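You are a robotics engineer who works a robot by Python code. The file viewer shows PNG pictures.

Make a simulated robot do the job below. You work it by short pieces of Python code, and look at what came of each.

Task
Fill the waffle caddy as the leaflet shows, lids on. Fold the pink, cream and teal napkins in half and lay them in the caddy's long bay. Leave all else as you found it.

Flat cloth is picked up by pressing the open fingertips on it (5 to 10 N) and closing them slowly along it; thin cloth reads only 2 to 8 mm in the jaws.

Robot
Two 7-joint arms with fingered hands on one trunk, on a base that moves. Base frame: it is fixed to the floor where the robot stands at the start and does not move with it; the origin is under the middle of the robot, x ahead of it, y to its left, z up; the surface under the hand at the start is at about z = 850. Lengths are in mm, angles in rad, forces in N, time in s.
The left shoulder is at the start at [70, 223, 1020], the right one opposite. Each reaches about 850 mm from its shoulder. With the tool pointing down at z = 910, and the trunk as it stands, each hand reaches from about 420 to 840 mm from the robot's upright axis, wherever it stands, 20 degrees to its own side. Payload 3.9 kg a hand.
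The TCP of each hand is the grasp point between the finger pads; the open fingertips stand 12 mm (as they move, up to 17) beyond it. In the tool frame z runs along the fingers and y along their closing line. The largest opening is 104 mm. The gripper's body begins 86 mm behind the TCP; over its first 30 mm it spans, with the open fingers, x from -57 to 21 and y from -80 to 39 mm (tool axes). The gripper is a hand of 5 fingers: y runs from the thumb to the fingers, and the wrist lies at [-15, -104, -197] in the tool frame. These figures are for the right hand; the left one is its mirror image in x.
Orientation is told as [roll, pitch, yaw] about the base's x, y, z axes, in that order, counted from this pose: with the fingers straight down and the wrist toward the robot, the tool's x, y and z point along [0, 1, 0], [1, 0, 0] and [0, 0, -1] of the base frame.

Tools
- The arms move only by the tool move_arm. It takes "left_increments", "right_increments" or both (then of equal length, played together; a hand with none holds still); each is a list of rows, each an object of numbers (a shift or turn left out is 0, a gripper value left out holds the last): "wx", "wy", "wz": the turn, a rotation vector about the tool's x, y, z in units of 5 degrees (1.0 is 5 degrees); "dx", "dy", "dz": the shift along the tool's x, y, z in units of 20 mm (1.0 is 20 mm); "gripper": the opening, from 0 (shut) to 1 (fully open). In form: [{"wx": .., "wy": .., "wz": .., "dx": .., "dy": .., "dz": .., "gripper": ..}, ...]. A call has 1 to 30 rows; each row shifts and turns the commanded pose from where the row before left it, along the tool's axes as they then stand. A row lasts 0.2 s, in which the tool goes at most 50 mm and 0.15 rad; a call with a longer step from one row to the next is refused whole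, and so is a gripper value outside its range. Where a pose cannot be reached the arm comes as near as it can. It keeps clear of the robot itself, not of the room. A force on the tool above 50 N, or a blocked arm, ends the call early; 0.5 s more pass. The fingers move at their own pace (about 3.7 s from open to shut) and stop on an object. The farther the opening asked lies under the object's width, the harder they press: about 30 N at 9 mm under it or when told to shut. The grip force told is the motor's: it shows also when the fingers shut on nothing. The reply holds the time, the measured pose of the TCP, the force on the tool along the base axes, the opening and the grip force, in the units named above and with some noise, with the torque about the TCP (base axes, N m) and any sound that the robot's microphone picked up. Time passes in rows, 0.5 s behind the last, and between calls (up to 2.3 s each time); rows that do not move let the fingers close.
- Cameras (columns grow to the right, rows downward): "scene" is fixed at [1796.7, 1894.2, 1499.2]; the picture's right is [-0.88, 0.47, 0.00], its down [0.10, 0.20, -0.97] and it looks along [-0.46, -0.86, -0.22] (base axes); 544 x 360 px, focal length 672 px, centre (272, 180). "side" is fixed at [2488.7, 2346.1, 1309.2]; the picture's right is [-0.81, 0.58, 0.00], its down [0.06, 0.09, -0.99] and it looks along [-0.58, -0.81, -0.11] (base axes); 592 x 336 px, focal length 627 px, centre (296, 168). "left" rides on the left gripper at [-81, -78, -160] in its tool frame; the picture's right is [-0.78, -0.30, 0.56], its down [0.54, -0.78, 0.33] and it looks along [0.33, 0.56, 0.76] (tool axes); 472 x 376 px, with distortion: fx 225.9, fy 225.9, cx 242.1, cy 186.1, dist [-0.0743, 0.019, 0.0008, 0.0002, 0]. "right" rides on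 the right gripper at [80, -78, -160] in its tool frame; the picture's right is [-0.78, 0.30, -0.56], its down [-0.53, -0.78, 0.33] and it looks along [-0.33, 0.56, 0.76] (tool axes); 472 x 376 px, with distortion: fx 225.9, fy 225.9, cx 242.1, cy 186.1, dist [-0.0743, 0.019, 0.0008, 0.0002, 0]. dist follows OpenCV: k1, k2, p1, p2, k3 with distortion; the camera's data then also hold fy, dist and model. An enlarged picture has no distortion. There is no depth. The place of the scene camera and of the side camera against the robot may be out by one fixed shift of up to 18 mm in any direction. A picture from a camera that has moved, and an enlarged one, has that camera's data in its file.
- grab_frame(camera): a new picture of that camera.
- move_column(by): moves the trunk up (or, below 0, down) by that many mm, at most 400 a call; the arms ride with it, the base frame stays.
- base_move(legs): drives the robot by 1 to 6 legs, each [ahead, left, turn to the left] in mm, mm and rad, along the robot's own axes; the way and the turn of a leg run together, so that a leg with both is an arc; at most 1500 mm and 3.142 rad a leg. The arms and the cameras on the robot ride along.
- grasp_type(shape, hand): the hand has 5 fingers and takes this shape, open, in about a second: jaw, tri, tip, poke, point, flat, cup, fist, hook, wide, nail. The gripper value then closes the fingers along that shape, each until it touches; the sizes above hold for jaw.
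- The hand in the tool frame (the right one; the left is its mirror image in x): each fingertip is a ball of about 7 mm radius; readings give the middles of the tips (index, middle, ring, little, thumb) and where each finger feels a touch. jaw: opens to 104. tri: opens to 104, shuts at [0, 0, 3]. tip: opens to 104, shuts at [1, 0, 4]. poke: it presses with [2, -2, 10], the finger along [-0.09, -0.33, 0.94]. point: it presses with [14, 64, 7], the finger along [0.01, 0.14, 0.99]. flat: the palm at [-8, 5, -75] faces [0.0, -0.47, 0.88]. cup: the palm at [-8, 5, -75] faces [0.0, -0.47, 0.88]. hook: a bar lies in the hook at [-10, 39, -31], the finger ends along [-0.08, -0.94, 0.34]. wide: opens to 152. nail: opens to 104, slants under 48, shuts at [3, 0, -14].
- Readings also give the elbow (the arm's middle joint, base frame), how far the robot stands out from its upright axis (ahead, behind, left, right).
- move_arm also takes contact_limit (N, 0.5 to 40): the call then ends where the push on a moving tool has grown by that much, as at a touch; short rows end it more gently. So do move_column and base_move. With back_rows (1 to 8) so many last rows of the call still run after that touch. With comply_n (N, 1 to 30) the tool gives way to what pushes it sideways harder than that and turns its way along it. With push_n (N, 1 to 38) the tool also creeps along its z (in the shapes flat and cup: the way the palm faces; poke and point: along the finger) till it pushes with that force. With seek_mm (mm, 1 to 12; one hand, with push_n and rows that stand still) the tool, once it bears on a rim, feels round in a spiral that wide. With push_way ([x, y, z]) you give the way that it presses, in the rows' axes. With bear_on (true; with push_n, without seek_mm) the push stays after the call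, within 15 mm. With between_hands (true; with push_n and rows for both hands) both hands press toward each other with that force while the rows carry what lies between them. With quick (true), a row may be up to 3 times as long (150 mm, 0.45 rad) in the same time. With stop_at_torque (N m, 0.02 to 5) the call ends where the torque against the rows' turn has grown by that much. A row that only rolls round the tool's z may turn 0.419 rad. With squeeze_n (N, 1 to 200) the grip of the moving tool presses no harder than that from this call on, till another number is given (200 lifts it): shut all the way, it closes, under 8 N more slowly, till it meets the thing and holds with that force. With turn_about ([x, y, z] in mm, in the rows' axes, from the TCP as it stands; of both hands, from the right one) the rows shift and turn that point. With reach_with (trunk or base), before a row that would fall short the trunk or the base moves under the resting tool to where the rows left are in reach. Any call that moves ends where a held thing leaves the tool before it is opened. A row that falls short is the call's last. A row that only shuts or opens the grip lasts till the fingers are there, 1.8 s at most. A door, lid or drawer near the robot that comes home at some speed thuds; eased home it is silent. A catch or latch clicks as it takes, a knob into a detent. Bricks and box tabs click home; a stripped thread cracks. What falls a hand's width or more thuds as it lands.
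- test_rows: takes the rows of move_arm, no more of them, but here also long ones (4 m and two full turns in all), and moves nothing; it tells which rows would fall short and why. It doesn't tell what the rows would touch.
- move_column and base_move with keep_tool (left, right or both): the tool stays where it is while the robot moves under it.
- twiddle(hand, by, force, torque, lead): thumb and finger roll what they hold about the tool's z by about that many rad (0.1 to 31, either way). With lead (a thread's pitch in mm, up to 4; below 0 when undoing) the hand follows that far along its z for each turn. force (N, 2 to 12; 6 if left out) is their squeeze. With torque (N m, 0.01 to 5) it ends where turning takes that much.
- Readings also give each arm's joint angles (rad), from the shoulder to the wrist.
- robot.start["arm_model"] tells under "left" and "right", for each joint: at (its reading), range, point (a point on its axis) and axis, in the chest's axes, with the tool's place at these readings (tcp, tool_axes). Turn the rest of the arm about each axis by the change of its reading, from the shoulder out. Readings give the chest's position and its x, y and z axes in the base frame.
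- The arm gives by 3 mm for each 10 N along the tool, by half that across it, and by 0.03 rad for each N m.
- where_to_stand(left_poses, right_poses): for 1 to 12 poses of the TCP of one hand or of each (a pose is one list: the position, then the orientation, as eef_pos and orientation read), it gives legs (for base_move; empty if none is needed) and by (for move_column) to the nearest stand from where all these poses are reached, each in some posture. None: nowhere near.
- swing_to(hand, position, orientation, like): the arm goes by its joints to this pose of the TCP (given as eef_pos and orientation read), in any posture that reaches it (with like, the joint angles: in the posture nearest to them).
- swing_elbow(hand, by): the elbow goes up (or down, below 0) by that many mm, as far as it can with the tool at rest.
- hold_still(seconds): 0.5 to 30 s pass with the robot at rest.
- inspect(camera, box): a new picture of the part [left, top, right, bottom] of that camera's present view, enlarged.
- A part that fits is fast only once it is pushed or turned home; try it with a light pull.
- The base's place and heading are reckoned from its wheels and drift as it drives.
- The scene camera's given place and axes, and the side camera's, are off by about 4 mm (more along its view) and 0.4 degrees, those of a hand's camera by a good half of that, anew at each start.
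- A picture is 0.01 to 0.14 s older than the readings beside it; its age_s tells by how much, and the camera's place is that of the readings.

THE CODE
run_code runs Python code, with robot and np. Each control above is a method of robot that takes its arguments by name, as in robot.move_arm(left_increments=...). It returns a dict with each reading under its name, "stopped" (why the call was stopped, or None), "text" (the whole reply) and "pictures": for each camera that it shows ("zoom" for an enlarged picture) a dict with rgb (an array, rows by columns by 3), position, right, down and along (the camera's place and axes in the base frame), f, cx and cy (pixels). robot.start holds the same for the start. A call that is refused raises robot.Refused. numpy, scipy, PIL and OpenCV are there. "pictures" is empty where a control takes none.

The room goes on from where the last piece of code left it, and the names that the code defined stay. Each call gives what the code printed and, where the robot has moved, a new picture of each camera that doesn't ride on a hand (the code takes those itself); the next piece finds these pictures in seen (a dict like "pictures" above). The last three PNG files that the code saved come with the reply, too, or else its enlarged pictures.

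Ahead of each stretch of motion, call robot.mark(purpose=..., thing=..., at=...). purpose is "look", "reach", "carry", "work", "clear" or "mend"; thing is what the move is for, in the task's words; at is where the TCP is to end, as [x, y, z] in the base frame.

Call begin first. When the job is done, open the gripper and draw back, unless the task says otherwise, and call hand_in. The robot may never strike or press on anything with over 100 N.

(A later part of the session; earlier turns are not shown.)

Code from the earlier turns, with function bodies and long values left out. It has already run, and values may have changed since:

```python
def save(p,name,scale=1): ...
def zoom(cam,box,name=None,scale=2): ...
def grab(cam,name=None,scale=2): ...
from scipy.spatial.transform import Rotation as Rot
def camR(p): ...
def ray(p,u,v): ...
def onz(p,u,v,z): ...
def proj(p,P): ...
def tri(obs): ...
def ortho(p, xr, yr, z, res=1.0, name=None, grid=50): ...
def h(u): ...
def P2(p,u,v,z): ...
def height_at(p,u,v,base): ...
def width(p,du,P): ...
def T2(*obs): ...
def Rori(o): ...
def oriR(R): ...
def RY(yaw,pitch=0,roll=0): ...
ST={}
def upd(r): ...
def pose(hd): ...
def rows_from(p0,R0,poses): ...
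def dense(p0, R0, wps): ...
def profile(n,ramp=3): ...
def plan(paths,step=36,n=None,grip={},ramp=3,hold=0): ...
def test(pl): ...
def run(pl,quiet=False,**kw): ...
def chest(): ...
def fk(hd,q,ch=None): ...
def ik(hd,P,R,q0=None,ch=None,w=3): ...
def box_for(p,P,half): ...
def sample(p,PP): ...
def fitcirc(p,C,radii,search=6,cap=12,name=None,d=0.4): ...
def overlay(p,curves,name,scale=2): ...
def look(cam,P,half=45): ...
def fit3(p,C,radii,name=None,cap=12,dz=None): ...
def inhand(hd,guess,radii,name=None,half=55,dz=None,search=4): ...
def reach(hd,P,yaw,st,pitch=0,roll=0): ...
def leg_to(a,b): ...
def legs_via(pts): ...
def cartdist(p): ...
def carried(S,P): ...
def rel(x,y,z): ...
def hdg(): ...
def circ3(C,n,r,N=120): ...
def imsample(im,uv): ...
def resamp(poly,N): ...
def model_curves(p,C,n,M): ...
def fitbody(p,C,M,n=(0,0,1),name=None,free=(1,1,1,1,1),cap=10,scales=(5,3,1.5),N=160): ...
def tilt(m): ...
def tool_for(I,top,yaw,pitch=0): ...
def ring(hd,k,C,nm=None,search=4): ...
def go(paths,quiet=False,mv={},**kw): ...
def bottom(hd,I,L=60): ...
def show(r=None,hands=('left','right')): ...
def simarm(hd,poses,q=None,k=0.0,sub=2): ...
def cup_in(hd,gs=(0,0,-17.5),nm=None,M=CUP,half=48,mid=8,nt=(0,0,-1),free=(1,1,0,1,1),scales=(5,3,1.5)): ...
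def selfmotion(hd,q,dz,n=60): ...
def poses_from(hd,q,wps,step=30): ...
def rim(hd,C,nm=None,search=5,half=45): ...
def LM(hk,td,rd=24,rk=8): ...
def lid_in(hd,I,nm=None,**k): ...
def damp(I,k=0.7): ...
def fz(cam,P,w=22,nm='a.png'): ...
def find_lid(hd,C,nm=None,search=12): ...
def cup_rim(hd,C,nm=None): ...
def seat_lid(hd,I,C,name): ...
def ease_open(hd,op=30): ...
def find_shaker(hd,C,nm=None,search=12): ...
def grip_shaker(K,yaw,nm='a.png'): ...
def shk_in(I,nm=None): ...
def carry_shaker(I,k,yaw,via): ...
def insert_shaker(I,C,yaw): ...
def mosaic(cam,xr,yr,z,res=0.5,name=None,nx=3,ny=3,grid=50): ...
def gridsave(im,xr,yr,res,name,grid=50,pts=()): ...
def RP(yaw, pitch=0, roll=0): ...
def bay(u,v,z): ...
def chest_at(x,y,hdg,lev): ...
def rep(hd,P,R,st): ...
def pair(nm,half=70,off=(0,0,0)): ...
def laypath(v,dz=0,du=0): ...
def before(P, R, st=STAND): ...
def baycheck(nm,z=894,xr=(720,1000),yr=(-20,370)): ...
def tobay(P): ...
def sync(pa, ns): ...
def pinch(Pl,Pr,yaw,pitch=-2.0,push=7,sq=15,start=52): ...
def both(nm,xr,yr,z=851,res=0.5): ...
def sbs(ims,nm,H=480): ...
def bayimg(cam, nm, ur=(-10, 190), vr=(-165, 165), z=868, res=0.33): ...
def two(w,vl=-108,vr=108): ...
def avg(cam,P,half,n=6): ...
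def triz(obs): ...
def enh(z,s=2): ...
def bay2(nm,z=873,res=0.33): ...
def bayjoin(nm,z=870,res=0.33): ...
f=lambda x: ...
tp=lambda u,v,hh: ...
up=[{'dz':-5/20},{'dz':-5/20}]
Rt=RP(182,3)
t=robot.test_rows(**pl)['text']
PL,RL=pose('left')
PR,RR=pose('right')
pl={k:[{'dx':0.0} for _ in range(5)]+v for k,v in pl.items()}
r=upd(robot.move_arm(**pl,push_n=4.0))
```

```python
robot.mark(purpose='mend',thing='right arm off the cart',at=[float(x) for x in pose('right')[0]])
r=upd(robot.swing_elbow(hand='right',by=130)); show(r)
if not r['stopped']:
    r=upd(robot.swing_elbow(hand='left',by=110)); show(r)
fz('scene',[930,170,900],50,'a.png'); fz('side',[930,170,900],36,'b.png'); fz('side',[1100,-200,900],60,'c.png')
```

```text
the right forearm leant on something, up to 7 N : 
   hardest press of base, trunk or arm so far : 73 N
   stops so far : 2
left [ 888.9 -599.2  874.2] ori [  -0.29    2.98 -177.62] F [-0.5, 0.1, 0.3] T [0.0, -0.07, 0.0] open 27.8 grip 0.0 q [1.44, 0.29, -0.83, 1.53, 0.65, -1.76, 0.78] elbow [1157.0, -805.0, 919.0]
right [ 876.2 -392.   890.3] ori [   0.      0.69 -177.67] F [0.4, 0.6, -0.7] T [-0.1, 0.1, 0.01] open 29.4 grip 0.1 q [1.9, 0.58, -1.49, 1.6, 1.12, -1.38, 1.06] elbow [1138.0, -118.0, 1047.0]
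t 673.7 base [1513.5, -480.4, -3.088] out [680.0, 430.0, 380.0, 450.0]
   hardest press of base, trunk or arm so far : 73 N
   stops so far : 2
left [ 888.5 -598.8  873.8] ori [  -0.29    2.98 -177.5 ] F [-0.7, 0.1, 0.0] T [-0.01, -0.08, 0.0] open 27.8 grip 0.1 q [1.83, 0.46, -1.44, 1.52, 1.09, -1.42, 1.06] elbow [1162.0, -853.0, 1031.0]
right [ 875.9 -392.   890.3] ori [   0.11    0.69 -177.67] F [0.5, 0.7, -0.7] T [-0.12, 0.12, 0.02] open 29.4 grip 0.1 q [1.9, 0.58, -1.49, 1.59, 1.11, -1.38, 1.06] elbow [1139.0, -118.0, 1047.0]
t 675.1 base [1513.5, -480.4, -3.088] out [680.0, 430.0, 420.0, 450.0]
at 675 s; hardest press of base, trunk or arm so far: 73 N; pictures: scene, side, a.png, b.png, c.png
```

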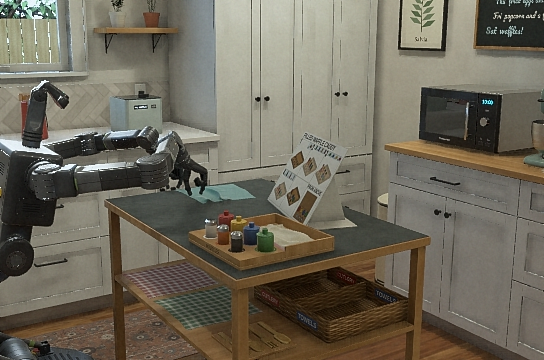

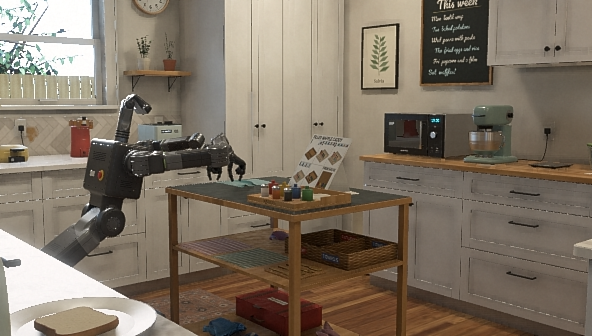

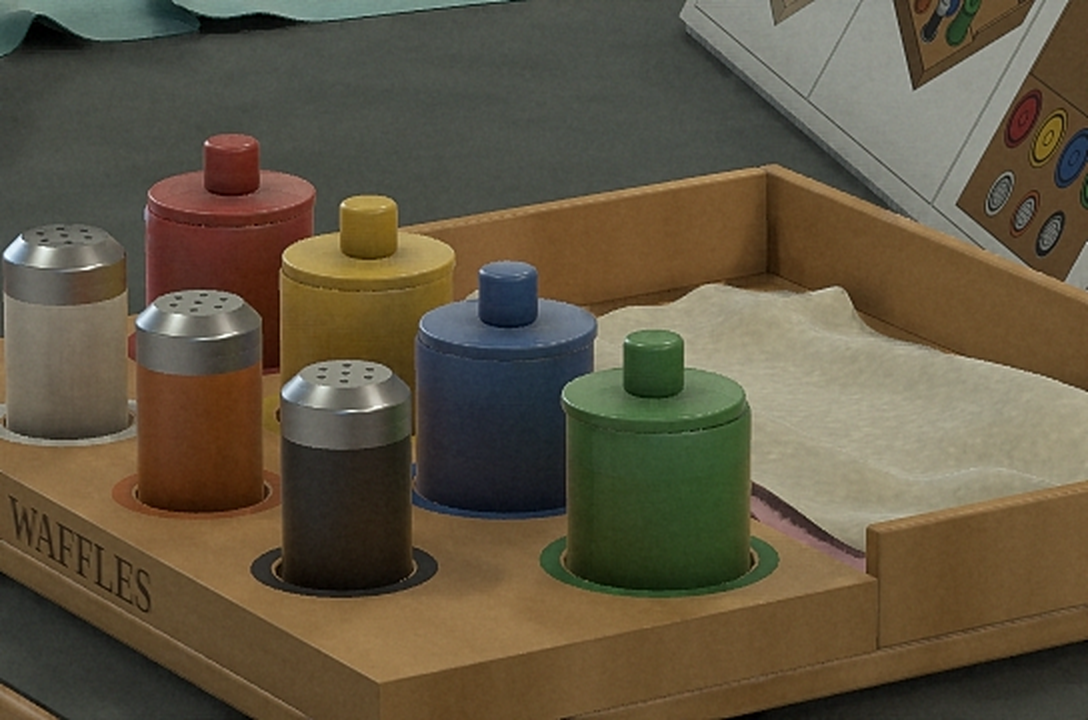

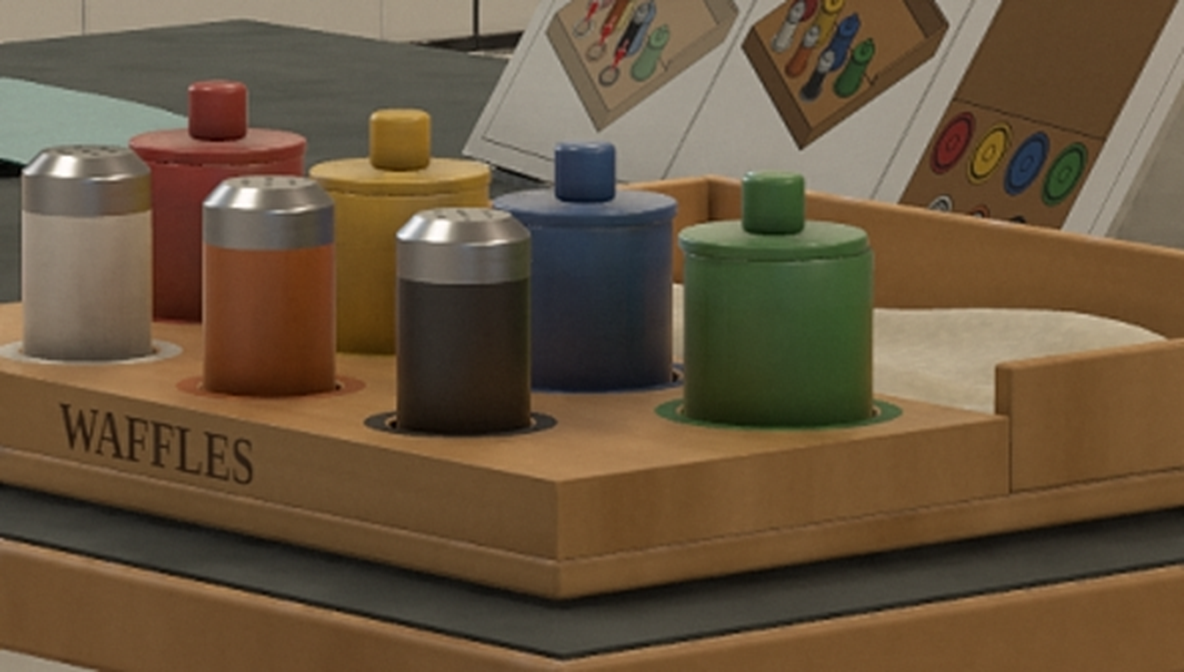

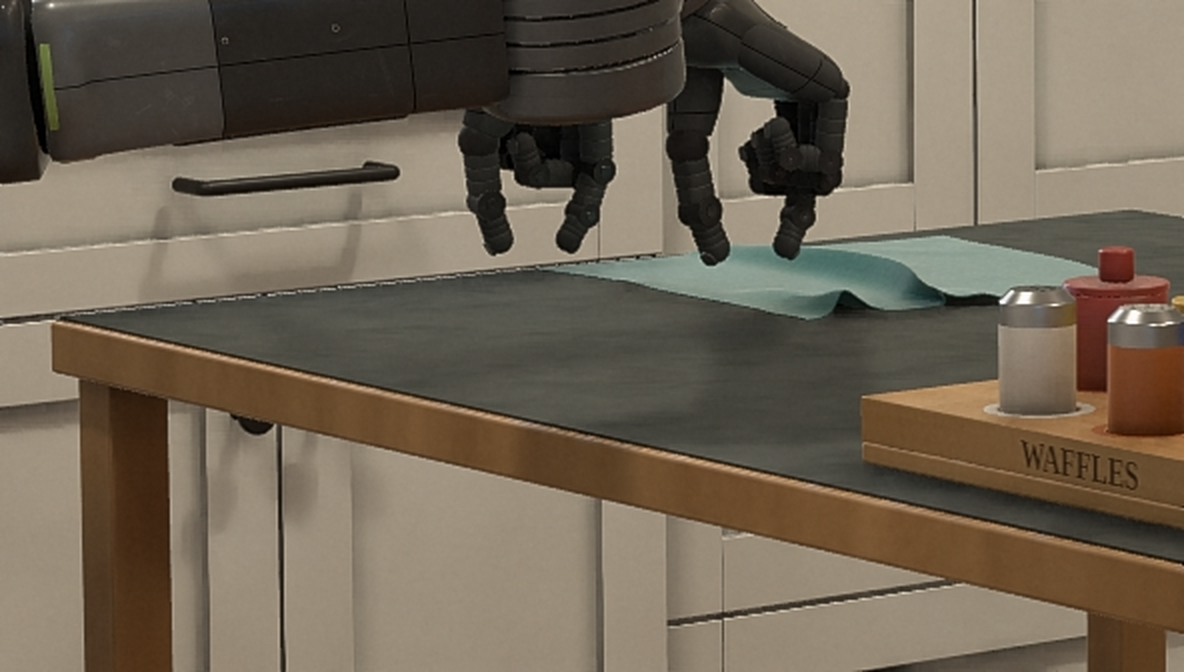

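```python
def chk(r,zmin=975):
    if r['stopped']: show(r); raise RuntimeError('stopped: '+str(r['stopped']))
    if min(r['left_elbow'][2],r['right_elbow'][2])<zmin: show(r); raise RuntimeError('elbow low')
    return r
def mv(pl,quiet=True,**kw):
    t=robot.test_rows(**pl)['text']
    if 'every row is in reach' not in t: print(t); raise RuntimeError('reach')
    r=upd(robot.move_arm(**pl,**kw)); chk(r)
    if not quiet: show(r)
    return r
Rt=RP(182,3)
robot.mark(purpose='mend',thing='teal napkin',at=[925.,-593.,862.])
mv(sync({'left':[(np.array([879,-598,868.]),Rt,28)],'right':[(np.array([871,-390,868.]),Rt,28)]},[3]),quiet=False)
PL,RL=pose('left'); PR,RR=pose('right')
pl=sync({'left':[(PL+[45,6,0],RL)],'right':[(PR+[48,6,0],RR)]},[9])
pl={k:[{'dx':0.0} for _ in range(5)]+v for k,v in pl.items()}
mv(pl,quiet=False,push_n=4.0)
fz('scene',[780,-490,855],44,'c.png'); both('b.png',(610,950),(-660,-340),z=851,res=0.4)
```

```text
hardest press of base, trunk or arm so far : 73 N
   stops so far : 2
left [ 879.2 -599.   867.6] ori [   0.17    2.92 -178.02] F [-0.5, 0.1, 0.2] T [-0.01, -0.08, 0.0] open 27.8 grip 0.0 q [1.82, 0.44, -1.44, 1.48, 1.08, -1.4, 1.02] elbow [1159.0, -848.0, 1028.0]
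right [ 871.1 -389.2  867.9] ori [   0.      2.92 -178.02] F [0.4, 0.5, -0.5] T [-0.09, 0.07, 0.01] open 29.4 grip 0.1 q [1.86, 0.56, -1.49, 1.55, 1.12, -1.37, 1.03] elbow [1136.0, -121.0, 1037.0]
t 676.4 base [1513.5, -480.4, -3.088] out [690.0, 430.0, 420.0, 450.0]
   right_touch : [[2.9, 23.1, 12.9], None, None, None, None]
   hardest press of base, trunk or arm so far : 73 N
   stops so far : 2
left [ 924.3 -592.8  863.1] ori [   0.11    2.69 -178.02] F [-2.1, 0.4, 3.2] T [-0.01, 0.0, 0.0] open 28.1 grip 0.0 q [1.8, 0.5, -1.43, 1.69, 1.05, -1.47, 1.15] elbow [1168.0, -866.0, 1023.0]
right [ 916.7 -384.1  863.1] ori [   0.11    2.29 -177.9 ] F [-2.4, 0.8, 4.0] T [-0.12, 0.22, 0.01] open 28.6 grip 0.0 q [1.84, 0.65, -1.48, 1.77, 1.08, -1.42, 1.15] elbow [1149.0, -95.1, 1031.0]
t 679.7 base [1513.5, -480.4, -3.088] out [640.0, 430.0, 430.0, 470.0]
at 680 s; hardest press of base, trunk or arm so far: 73 N; pictures: scene, side, c.png, b.png
```

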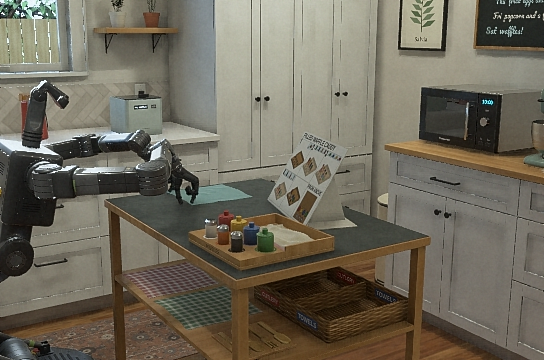

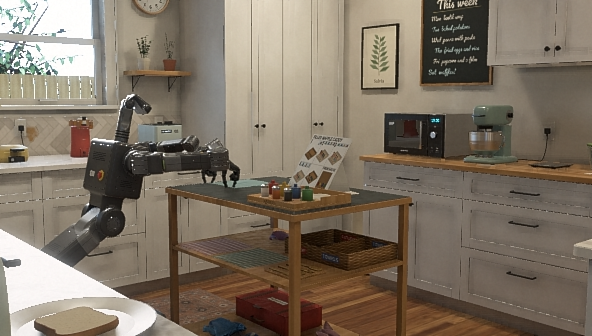

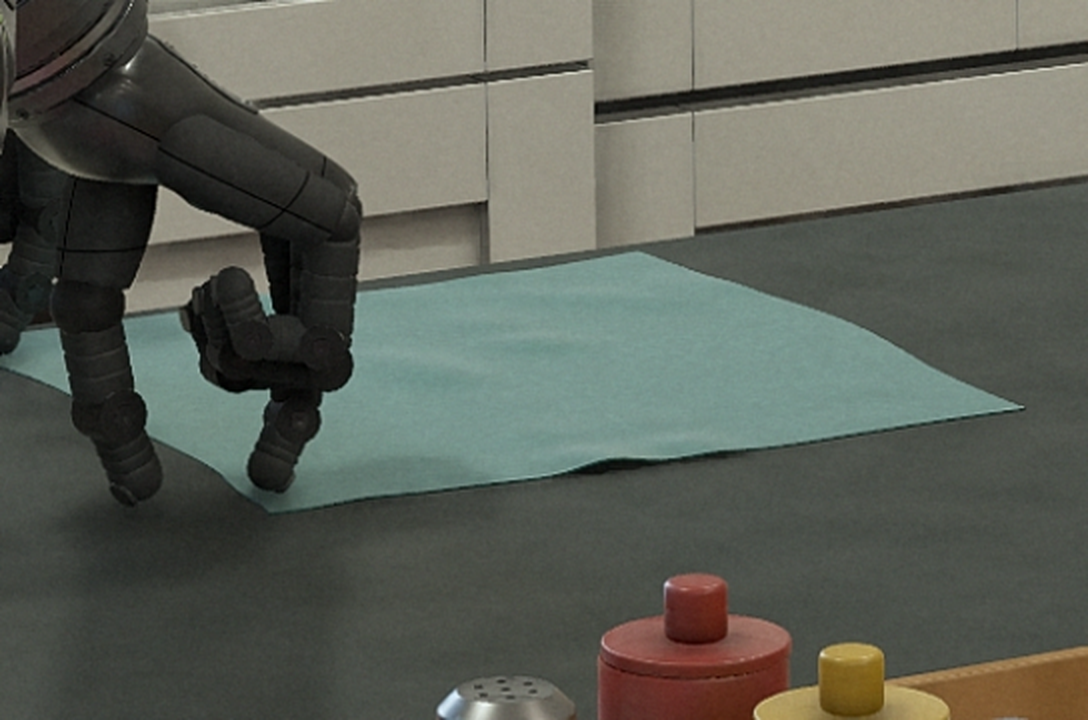

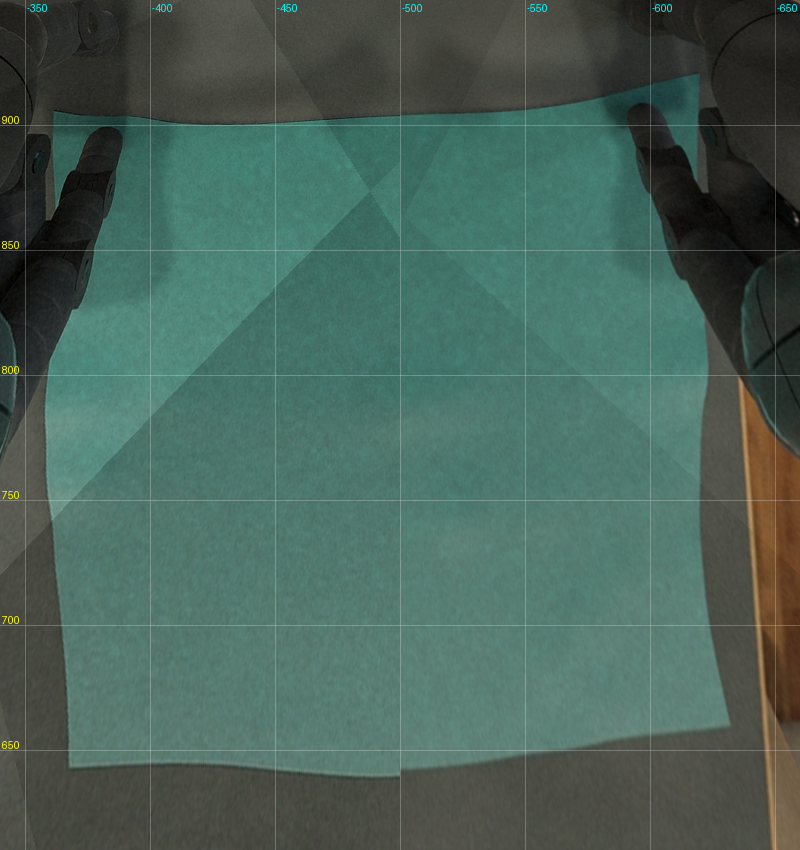

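```python
robot.mark(purpose='work',thing='teal napkin',at=[807.,-597.,863.])
PL,RL=pose('left'); PR,RR=pose('right'); Rt=RP(183,3.5)
mv(sync({'left':[(PL+[-3,0,24],RL,28),(np.array([800,-597,890.]),Rt,28),(np.array([788,-597,871.]),Rt,28)],
         'right':[(PR+[-3,0,24],RR,28),(np.array([788,-386,890.]),Rt,28),(np.array([776,-386,871.]),Rt,28)]},[2,5,3]),quiet=False)
I={}
for hd in('left','right'):
    P,R=pose(hd); ft=np.array(ST[hd+'_fingertips']); I[hd]=P+R@ft[0]; print(hd,[(P+R@ft[i]).round(1).tolist() for i in (0,4)])
both('b.png',(610,950),(-660,-340),z=851,res=0.4)
```

```text
hardest press of base, trunk or arm so far : 73 N
   stops so far : 2
left [ 787.6 -595.9  869. ] ori [  -0.23    3.78 -177.1 ] F [-0.6, 0.2, 0.2] T [-0.02, -0.08, 0.01] open 29.1 grip 0.0 q [1.81, 0.19, -1.38, 0.9, 1.09, -1.29, 0.72] elbow [1134.0, -770.0, 1027.0]
right [ 778.4 -384.4  866.7] ori [  -0.23    4.18 -177.39] F [0.6, 0.8, -0.8] T [-0.14, 0.11, 0.03] open 27.8 grip 0.1 q [1.83, 0.35, -1.44, 1.0, 1.17, -1.26, 0.69] elbow [1113.0, -187.0, 1032.0]
t 682.9 base [1513.5, -480.4, -3.088] out [780.0, 430.0, 340.0, 390.0]
left [[766.8, -596.6, 863.3], [809.6, -594.7, 867.5]]
right [[757.8, -385.6, 861.9], [800.8, -382.6, 865.1]]
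at 683 s; hardest press of base, trunk or arm so far: 73 N; pictures: scene, side, b.png
```

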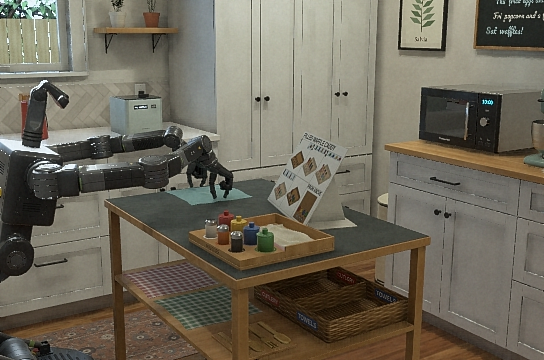

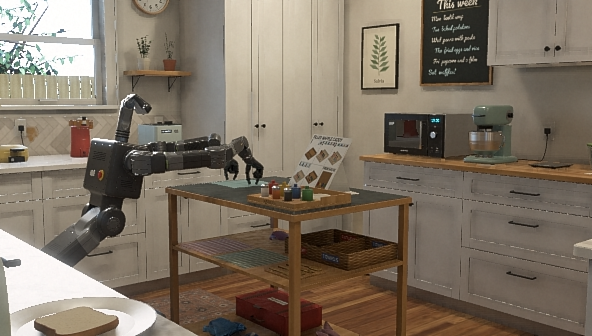

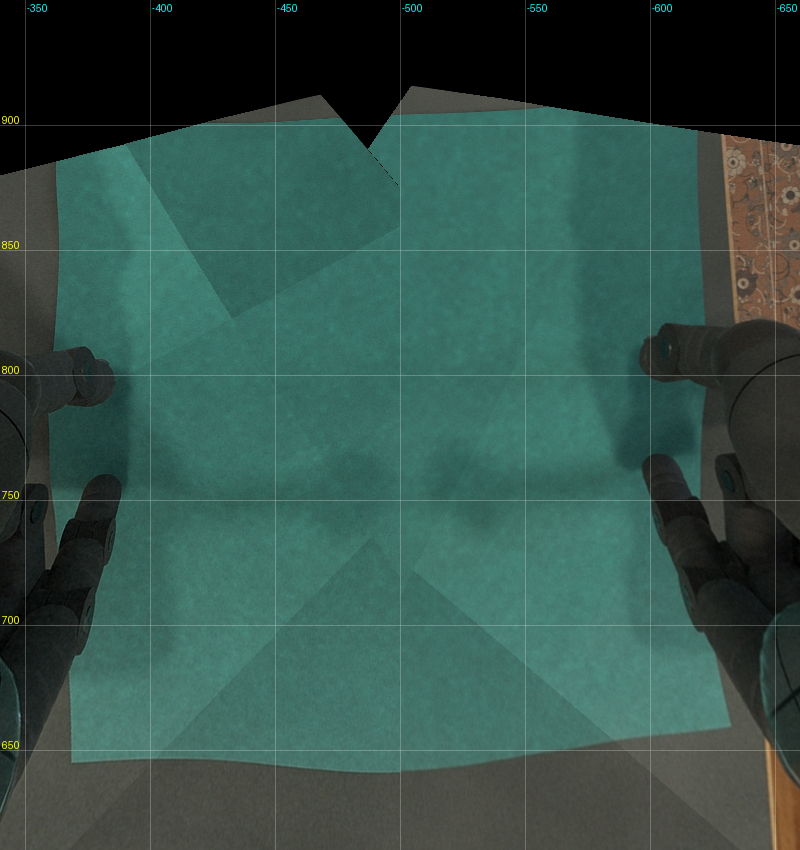

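```python
PL,RL=pose('left'); PR,RR=pose('right'); d=np.array([np.cos(np.radians(3)),np.sin(np.radians(3)),0])
pl=sync({'left':[(PL+20.5*d,RL)],'right':[(PR+20.5*d,RR)]},[9])
pl={k:[{'dx':0.0} for _ in range(5)]+v+[{'dx':0.0}] for k,v in pl.items()}
mv(pl,quiet=False,push_n=5.0)
for hd in('left','right'):
    P,R=pose(hd); ft=np.array(ST[hd+'_fingertips']); print(hd,[(P+R@ft[i]).round(1).tolist() for i in (0,4)])
pair('a.png',55); fz('scene',[780,-490,855],44,'c.png'); both('b.png',(610,950),(-660,-340),z=851,res=0.4)
```

```text
right_touch : [[2.8, 21.1, 11.8], None, None, None, None]
   hardest press of base, trunk or arm so far : 73 N
   stops so far : 2
left [ 808.1 -595.6  863. ] ori [  -0.23    3.5  -176.99] F [-2.3, -0.8, 4.3] T [-0.04, -0.03, 0.02] open 28.9 grip 0.0 q [1.79, 0.26, -1.38, 1.06, 1.06, -1.32, 0.81] elbow [1139.0, -792.0, 1020.0]
right [ 798.3 -383.5  862.9] ori [  -0.11    3.67 -177.39] F [-2.1, 0.9, 3.5] T [-0.13, 0.19, 0.01] open 29.4 grip 0.0 q [1.82, 0.42, -1.44, 1.15, 1.13, -1.28, 0.77] elbow [1118.0, -166.0, 1028.0]
t 686.5 base [1513.5, -480.4, -3.088] out [760.0, 430.0, 360.0, 410.0]
left [[789.9, -596.5, 858.7], [830.1, -594.3, 861.3]]
right [[777.9, -385.0, 857.5], [820.7, -381.7, 861.1]]
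at 686 s; hardest press of base, trunk or arm so far: 73 N; pictures: scene, side, a.png, c.png, b.png
```

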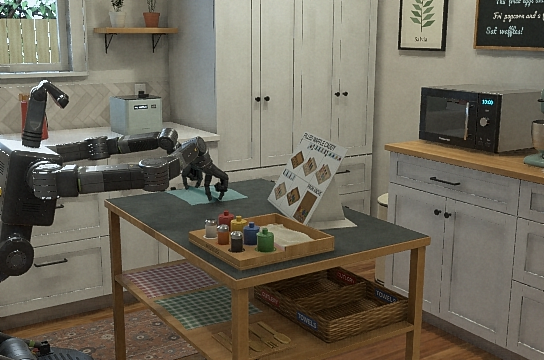

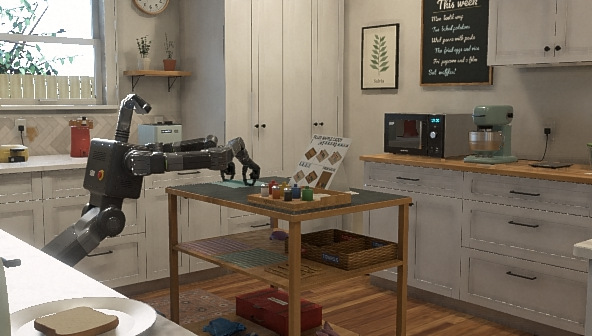

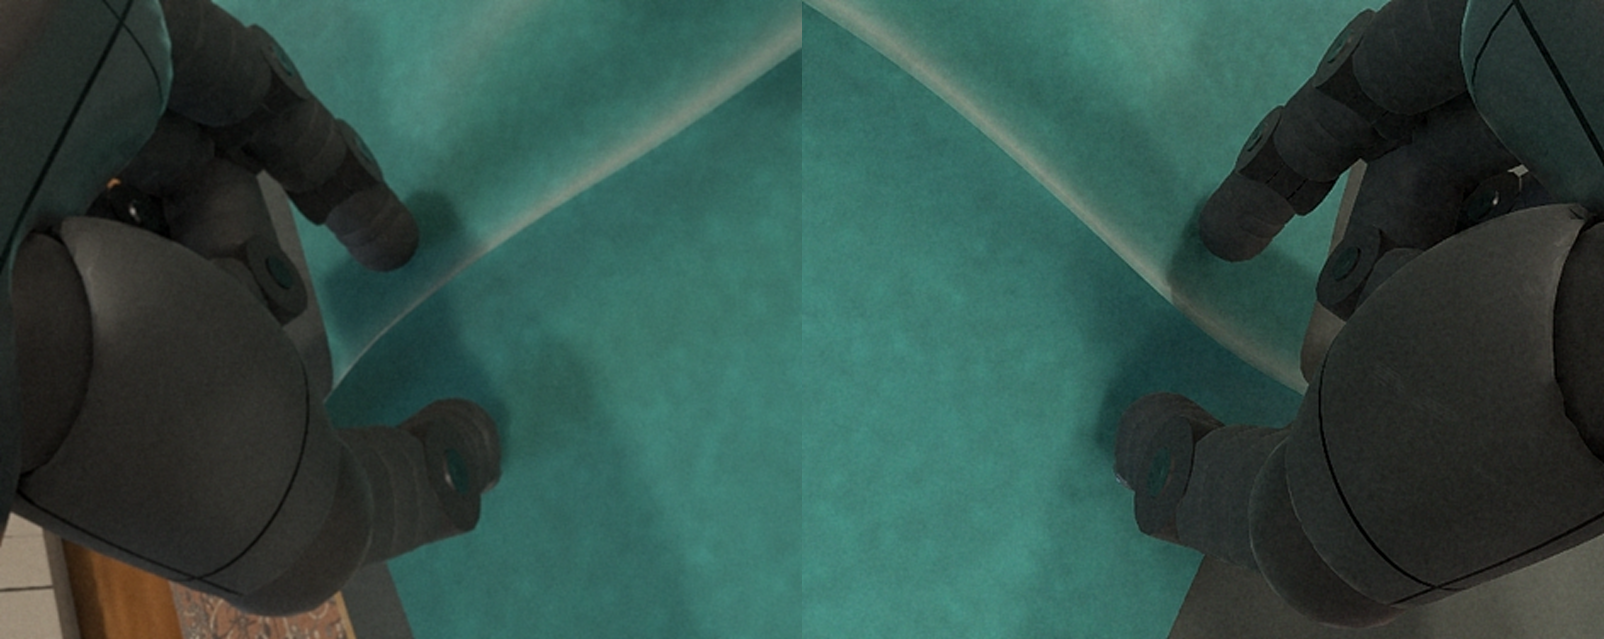

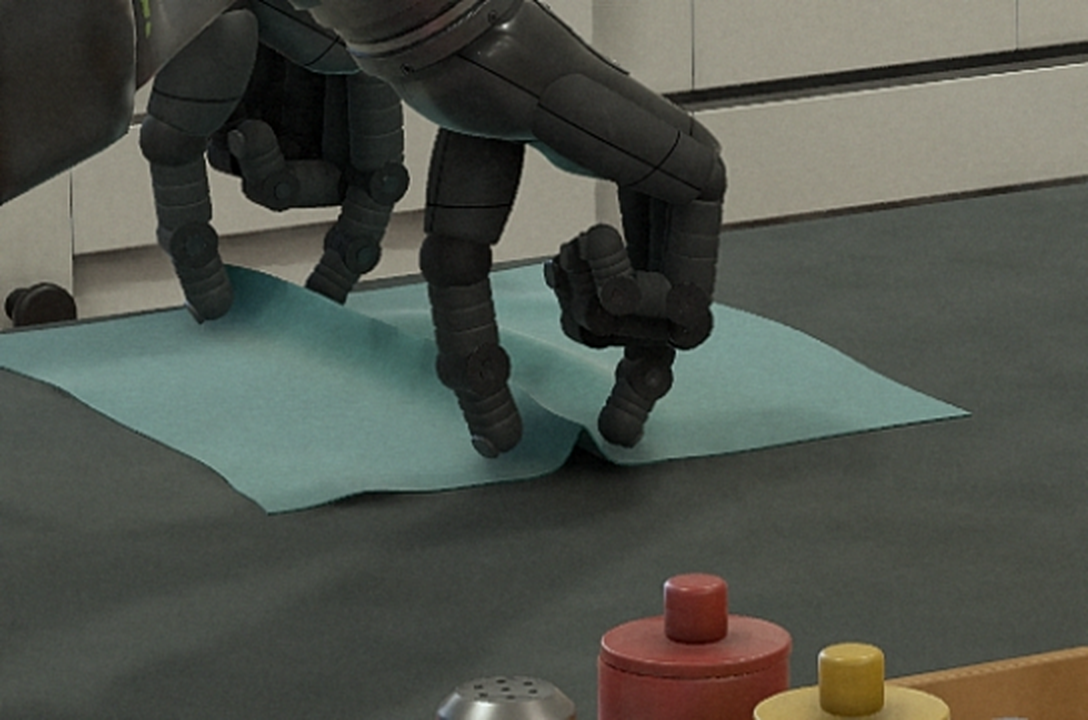

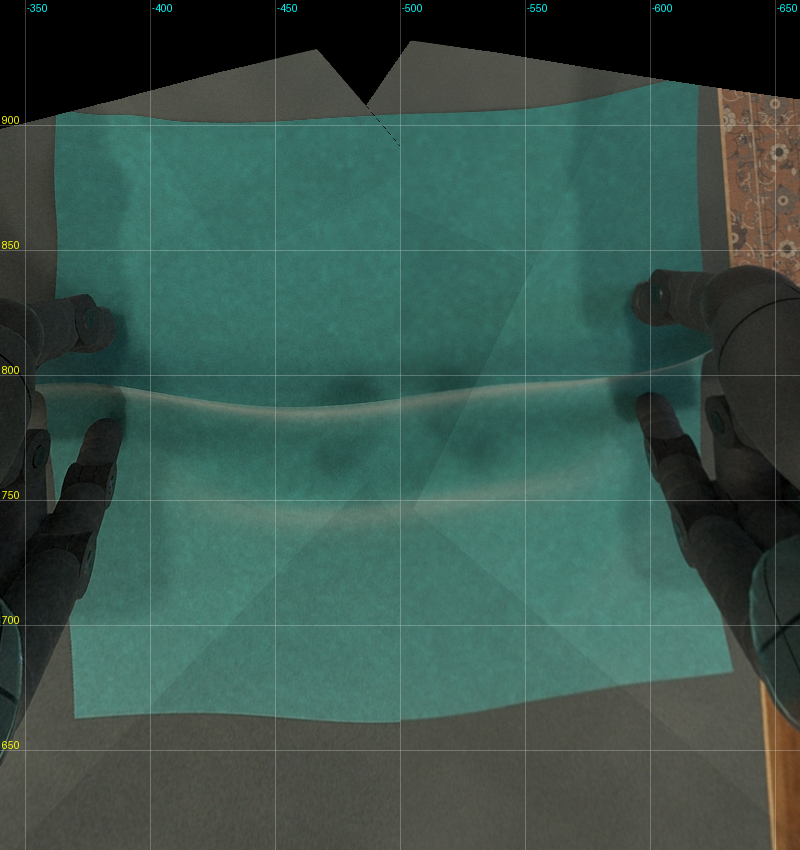

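```python
robot.mark(purpose='reach',thing='teal napkin',at=[808.,-596.,861.])
def rel_rows(hd,dP,R1):
    P,R=pose(hd); w=Rot.from_matrix(R.T@R1).as_rotvec()/np.radians(5); d=R.T@np.array(dP,float)/20
    return dict(dx=float(d[0]),dy=float(d[1]),dz=float(d[2]),wx=float(w[0]),wy=float(w[1]),wz=float(w[2]))
Rt=RP(183,0.2)
pl={}
for hd,dx in(('left',-0.5),('right',3.0)):
    pl[hd+'_increments']=[{'dz':-3.5/20},rel_rows(hd,[dx,0,0],Rt),{'gripper':22/104.},{'gripper':16/104.},{'gripper':13/104.},{'dx':0.0}]
mv(pl,quiet=False,squeeze_n=10)
for hd in('left','right'):
    P,R=pose(hd); ft=np.array(ST[hd+'_fingertips']); print(hd,[(P+R@ft[i]).round(1).tolist() for i in (0,4)])
pair('a.png',40); fz('scene',[800,-490,865],30,'c.png')
```

```text
left_mean force : [-0.46, 0.1, 0.09]
   right_mean force : [0.32, 0.57, -0.67]
   hardest press of base, trunk or arm so far : 73 N
   stops so far : 2
left [ 808.2 -595.4  864.5] ori [   0.23    0.52 -176.99] F [-0.4, 0.1, 0.2] T [-0.01, -0.06, 0.01] open 13.0 grip 0.1 q [1.78, 0.29, -1.39, 1.13, 1.01, -1.3, 0.86] elbow [1142.0, -801.0, 1018.0]
right [ 802.5 -383.3  863.2] ori [  -0.17    0.92 -176.7 ] F [0.2, 0.5, -0.6] T [-0.08, 0.07, 0.01] open 12.7 grip 0.0 q [1.81, 0.46, -1.44, 1.24, 1.09, -1.26, 0.82] elbow [1122.0, -154.0, 1025.0]
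t 689.2 base [1513.5, -480.4, -3.088] out [750.0, 430.0, 370.0, 420.0]
left [[794.1, -595.6, 860.5], [823.2, -594.9, 861.9]]
right [[789.4, -385.4, 858.9], [817.7, -382.2, 860.0]]
at 689 s; hardest press of base, trunk or arm so far: 73 N; pictures: scene, side, a.png, c.png
```

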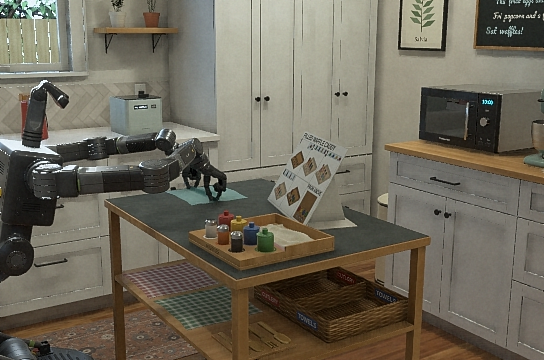

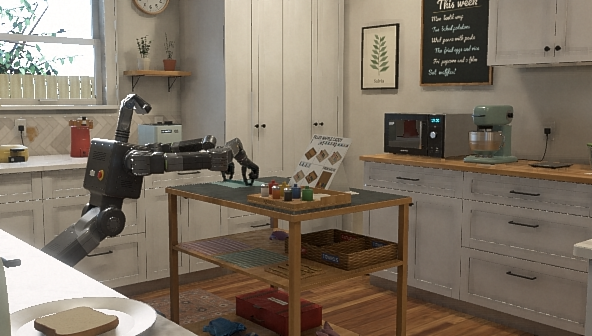

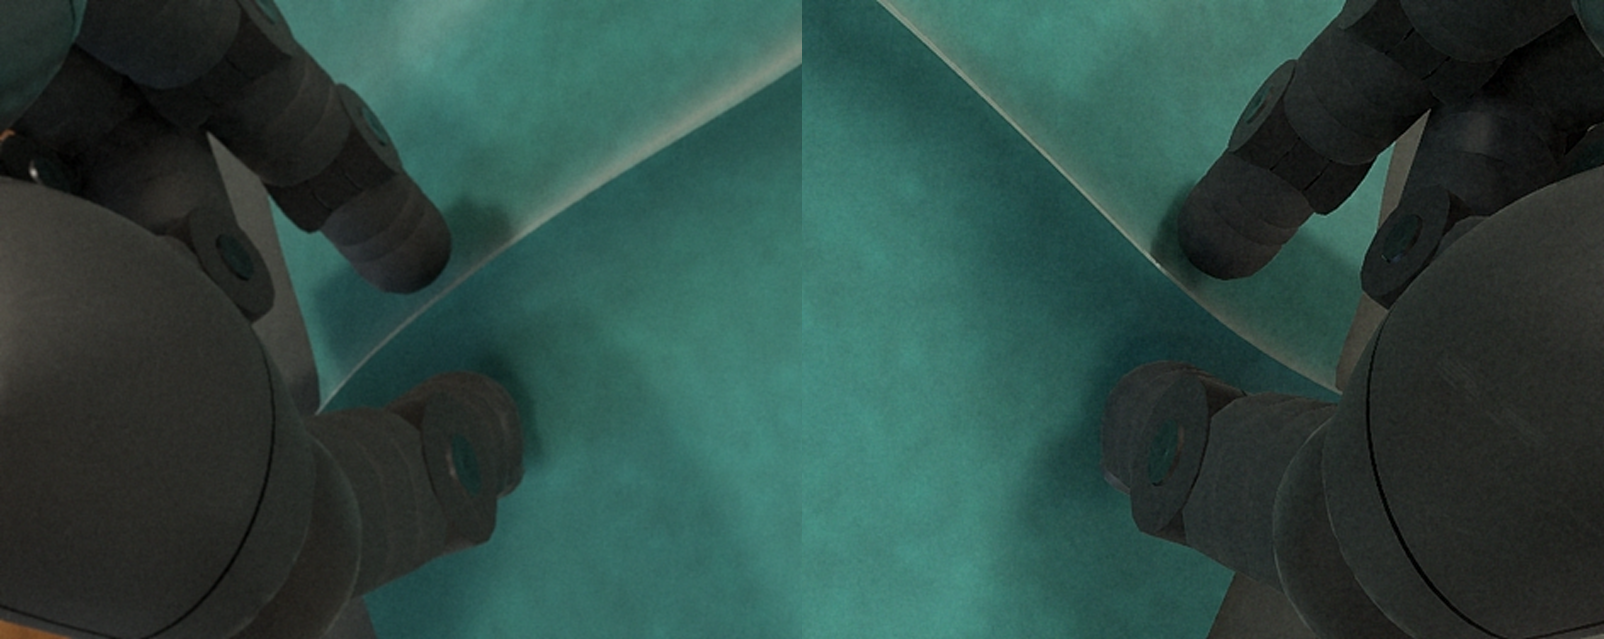

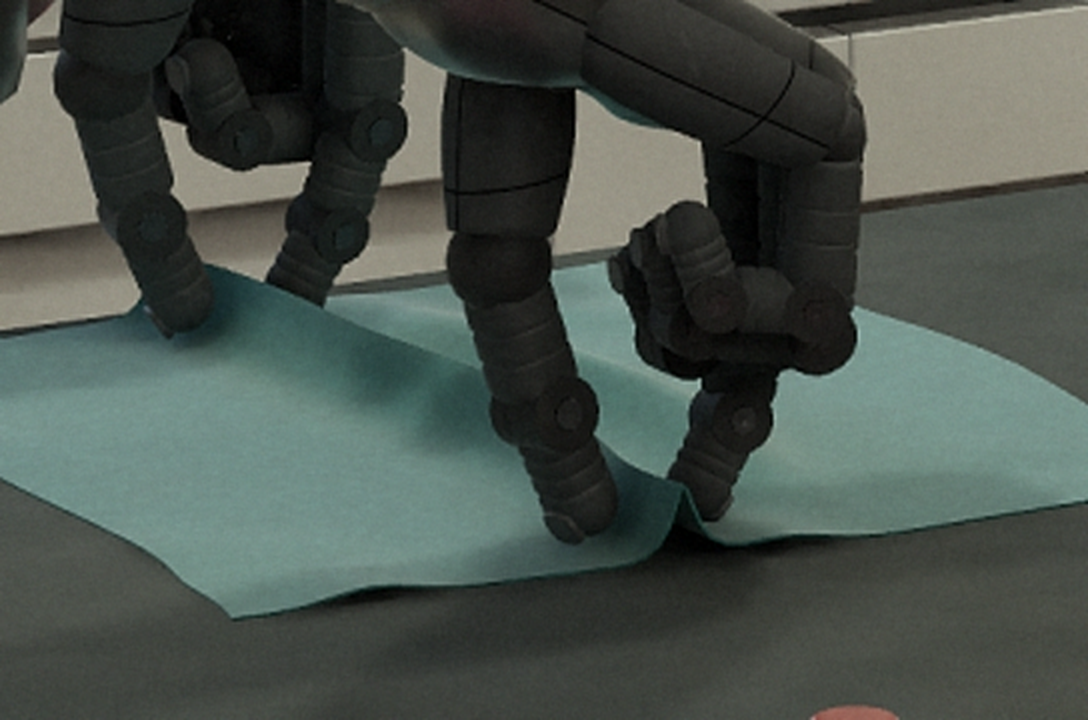

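```python
rows=[{'dx':0.0}]*4+[{'gripper':g/104.,'dz':0.5/20} for g in (9,5,0)]+[{'dx':0.0}]*3
rl=[dict(x) for x in rows]; rl[0]={'dz':1.5/20}
mv(dict(left_increments=rl,right_increments=rows),quiet=False,push_n=4.0,squeeze_n=10)
for hd in('left','right'):
    ft=np.array(ST[hd+'_fingertips']); print(hd,ft[0],ft[4],np.linalg.norm(ft[0]-ft[4]).round(1))
pair('a.png',40); fz('scene',[800,-490,865],30,'c.png'); both('b.png',(610,950),(-660,-340),z=851,res=0.45)
```

```text
left_mean force : [-2.52, -1.06, 4.4]
   right_mean force : [-1.7, 0.52, 3.67]
   right_touch : [[4.4, 9.5, 11.2], None, None, None, None]
   hardest press of base, trunk or arm so far : 73 N
   stops so far : 2
left [ 807.6 -595.8  860.9] ori [   0.17    0.17 -176.93] F [-2.5, -1.0, 3.9] T [0.0, -0.03, 0.02] open 11.7 grip 10.2 q [1.78, 0.29, -1.39, 1.13, 1.0, -1.3, 0.87] elbow [1142.0, -801.0, 1016.0]
right [ 801.7 -383.6  860.6] ori [   0.11    0.29 -176.7 ] F [-1.5, 0.8, 4.9] T [-0.12, 0.18, 0.01] open 10.9 grip 10.0 q [1.8, 0.46, -1.44, 1.25, 1.08, -1.25, 0.83] elbow [1123.0, -152.0, 1022.0]
t 692.0 base [1513.5, -480.4, -3.088] out [760.0, 430.0, 370.0, 420.0]
left [-2.6  7.4  1.7] [-1.1 -6.7  1.3] 14.2
right [1.2 9.3 1.7] [ 1.2 -6.3  1.1] 15.6
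at 692 s; hardest press of base, trunk or arm so far: 73 N; pictures: scene, side, a.png, c.png, b.png
```

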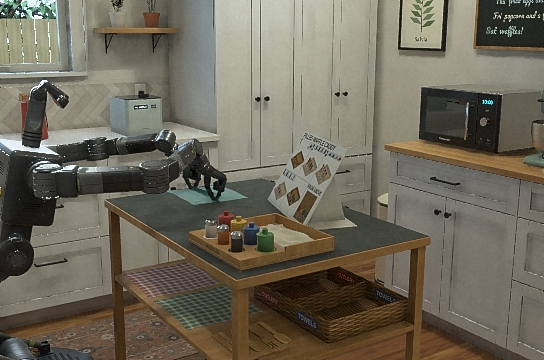

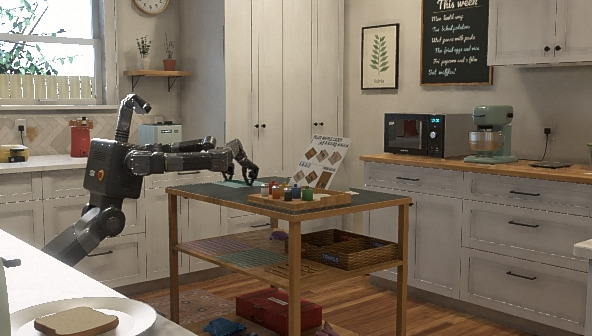

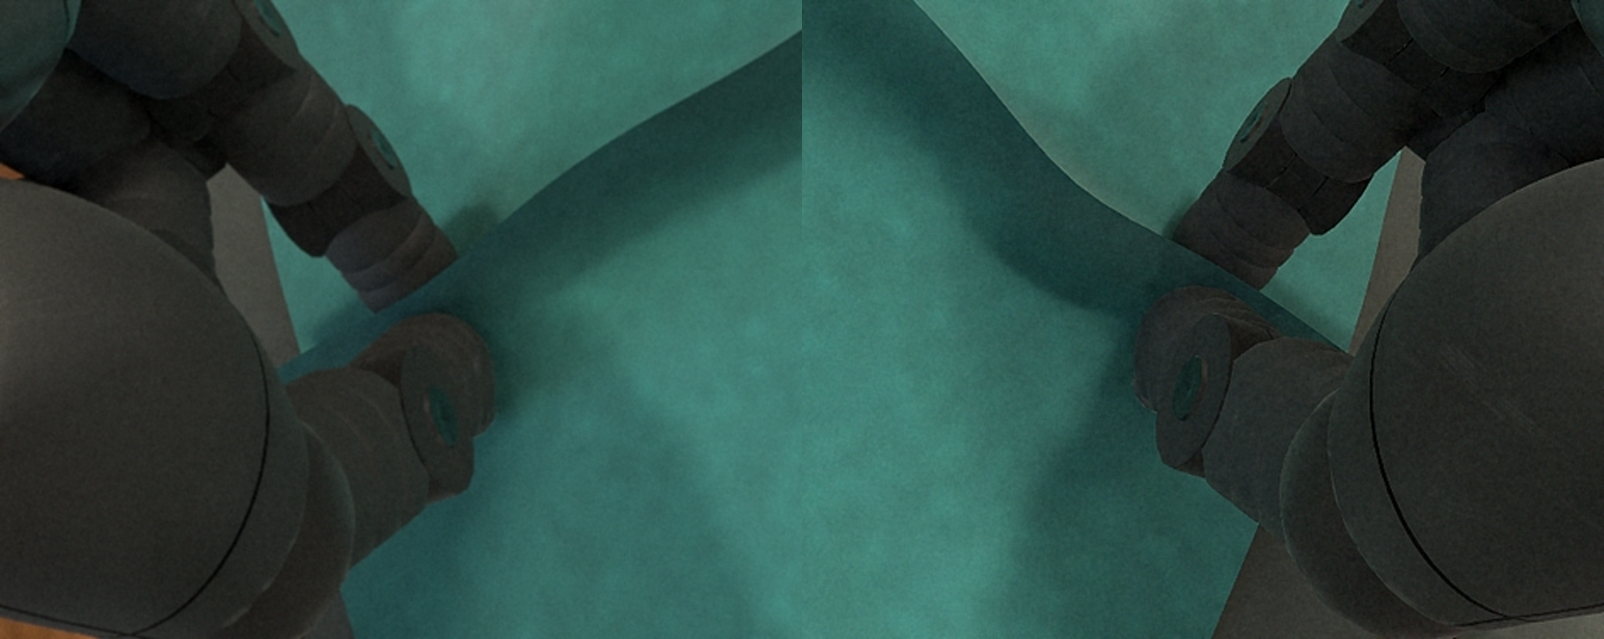

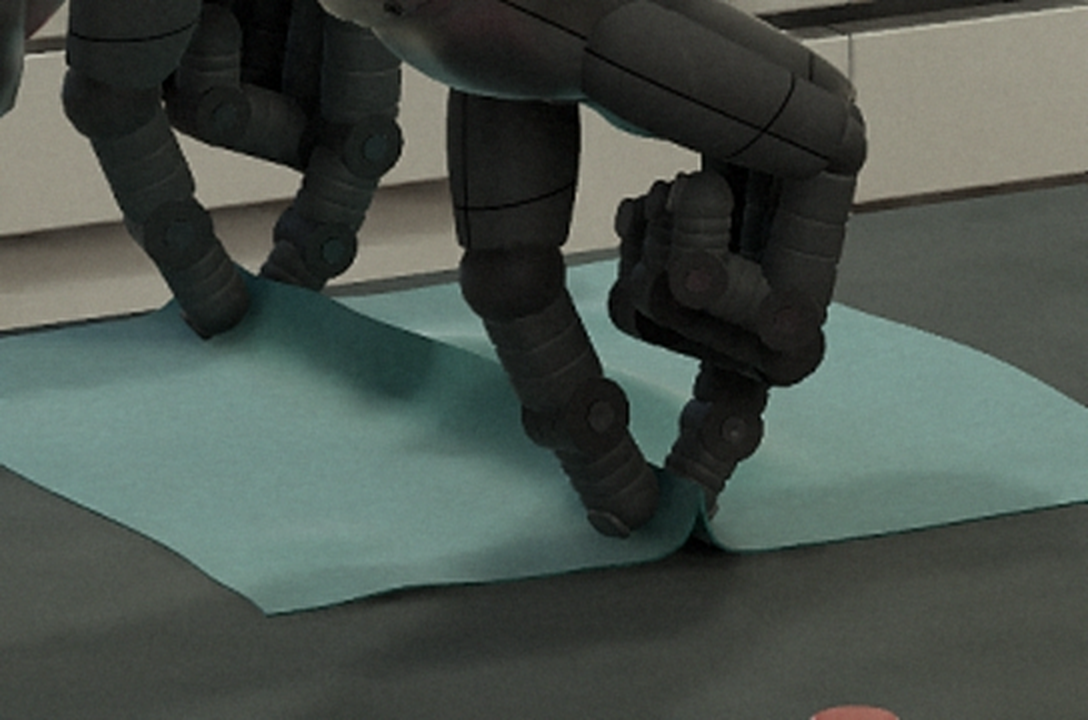

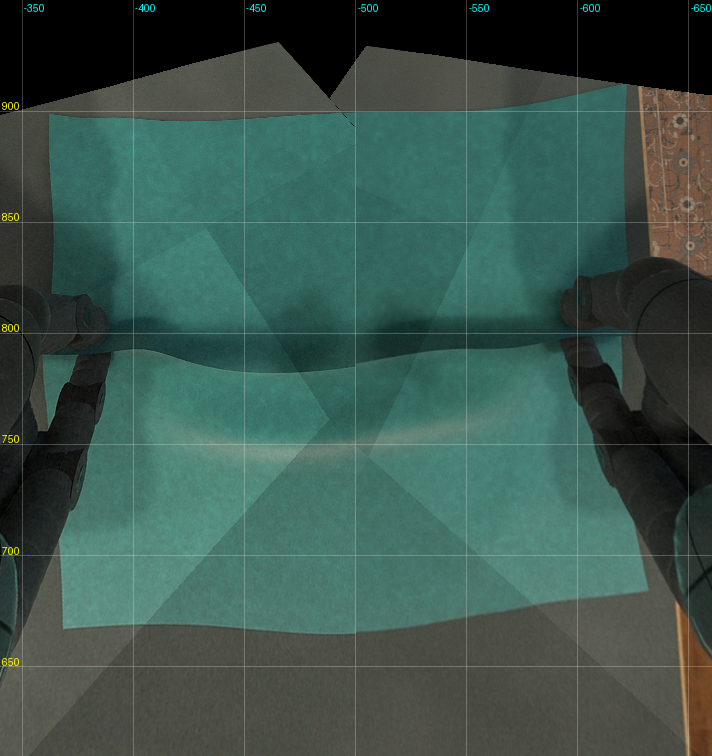

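```python
robot.mark(purpose='work',thing='teal napkin',at=[812.,-596.,1035.])
PL,RL=pose('left'); PR,RR=pose('right'); Rt=RP(181.7,0)
pl=sync({'left':[(PL+[0,0,20],RL),(np.array([812,-596,950.]),Rt),(np.array([818,-596,1035.]),Rt)],'right':[(PR+[0,0,20],RR),(np.array([806,-384,950.]),Rt),(np.array([812,-384,1035.]),Rt)]},[3,4,5])
mv(pl,quiet=False)
for hd in('left','right'):
    ft=np.array(ST[hd+'_fingertips']); print(hd,ft[0],ft[4],np.linalg.norm(ft[0]-ft[4]).round(1))
pair('a.png',110); ZS=fz('scene',[815,-490,960],46,'b.png'); ZD=fz('side',[815,-490,960],38,'c.png')
```

```text
hardest press of base, trunk or arm so far : 73 N
   stops so far : 2
left [ 817.4 -595.4 1033.3] ori [  -0.11    0.17 -178.42] F [-0.6, 0.1, -0.1] T [0.01, -0.08, -0.01] open 6.0 grip 10.1 q [2.05, 0.2, -1.27, 0.92, 1.15, -1.5, 0.66] elbow [1147.0, -771.0, 1106.0]
right [ 811.9 -384.3 1031.1] ori [  -0.11    0.4  -178.08] F [0.7, 0.4, -0.9] T [-0.08, 0.14, 0.0] open 10.9 grip 9.8 q [2.07, 0.36, -1.34, 1.05, 1.22, -1.5, 0.68] elbow [1126.0, -184.0, 1107.0]
t 694.9 base [1513.5, -480.4, -3.088] out [750.0, 430.0, 340.0, 390.0]
left [-1.8  7.   3.3] [-0.1 -7.   2.2] 14.1
right [1.2 9.3 1.7] [ 1.2 -6.3  1.1] 15.6
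at 697 s; hardest press of base, trunk or arm so far: 73 N; pictures: scene, side, a.png, b.png, c.png
```

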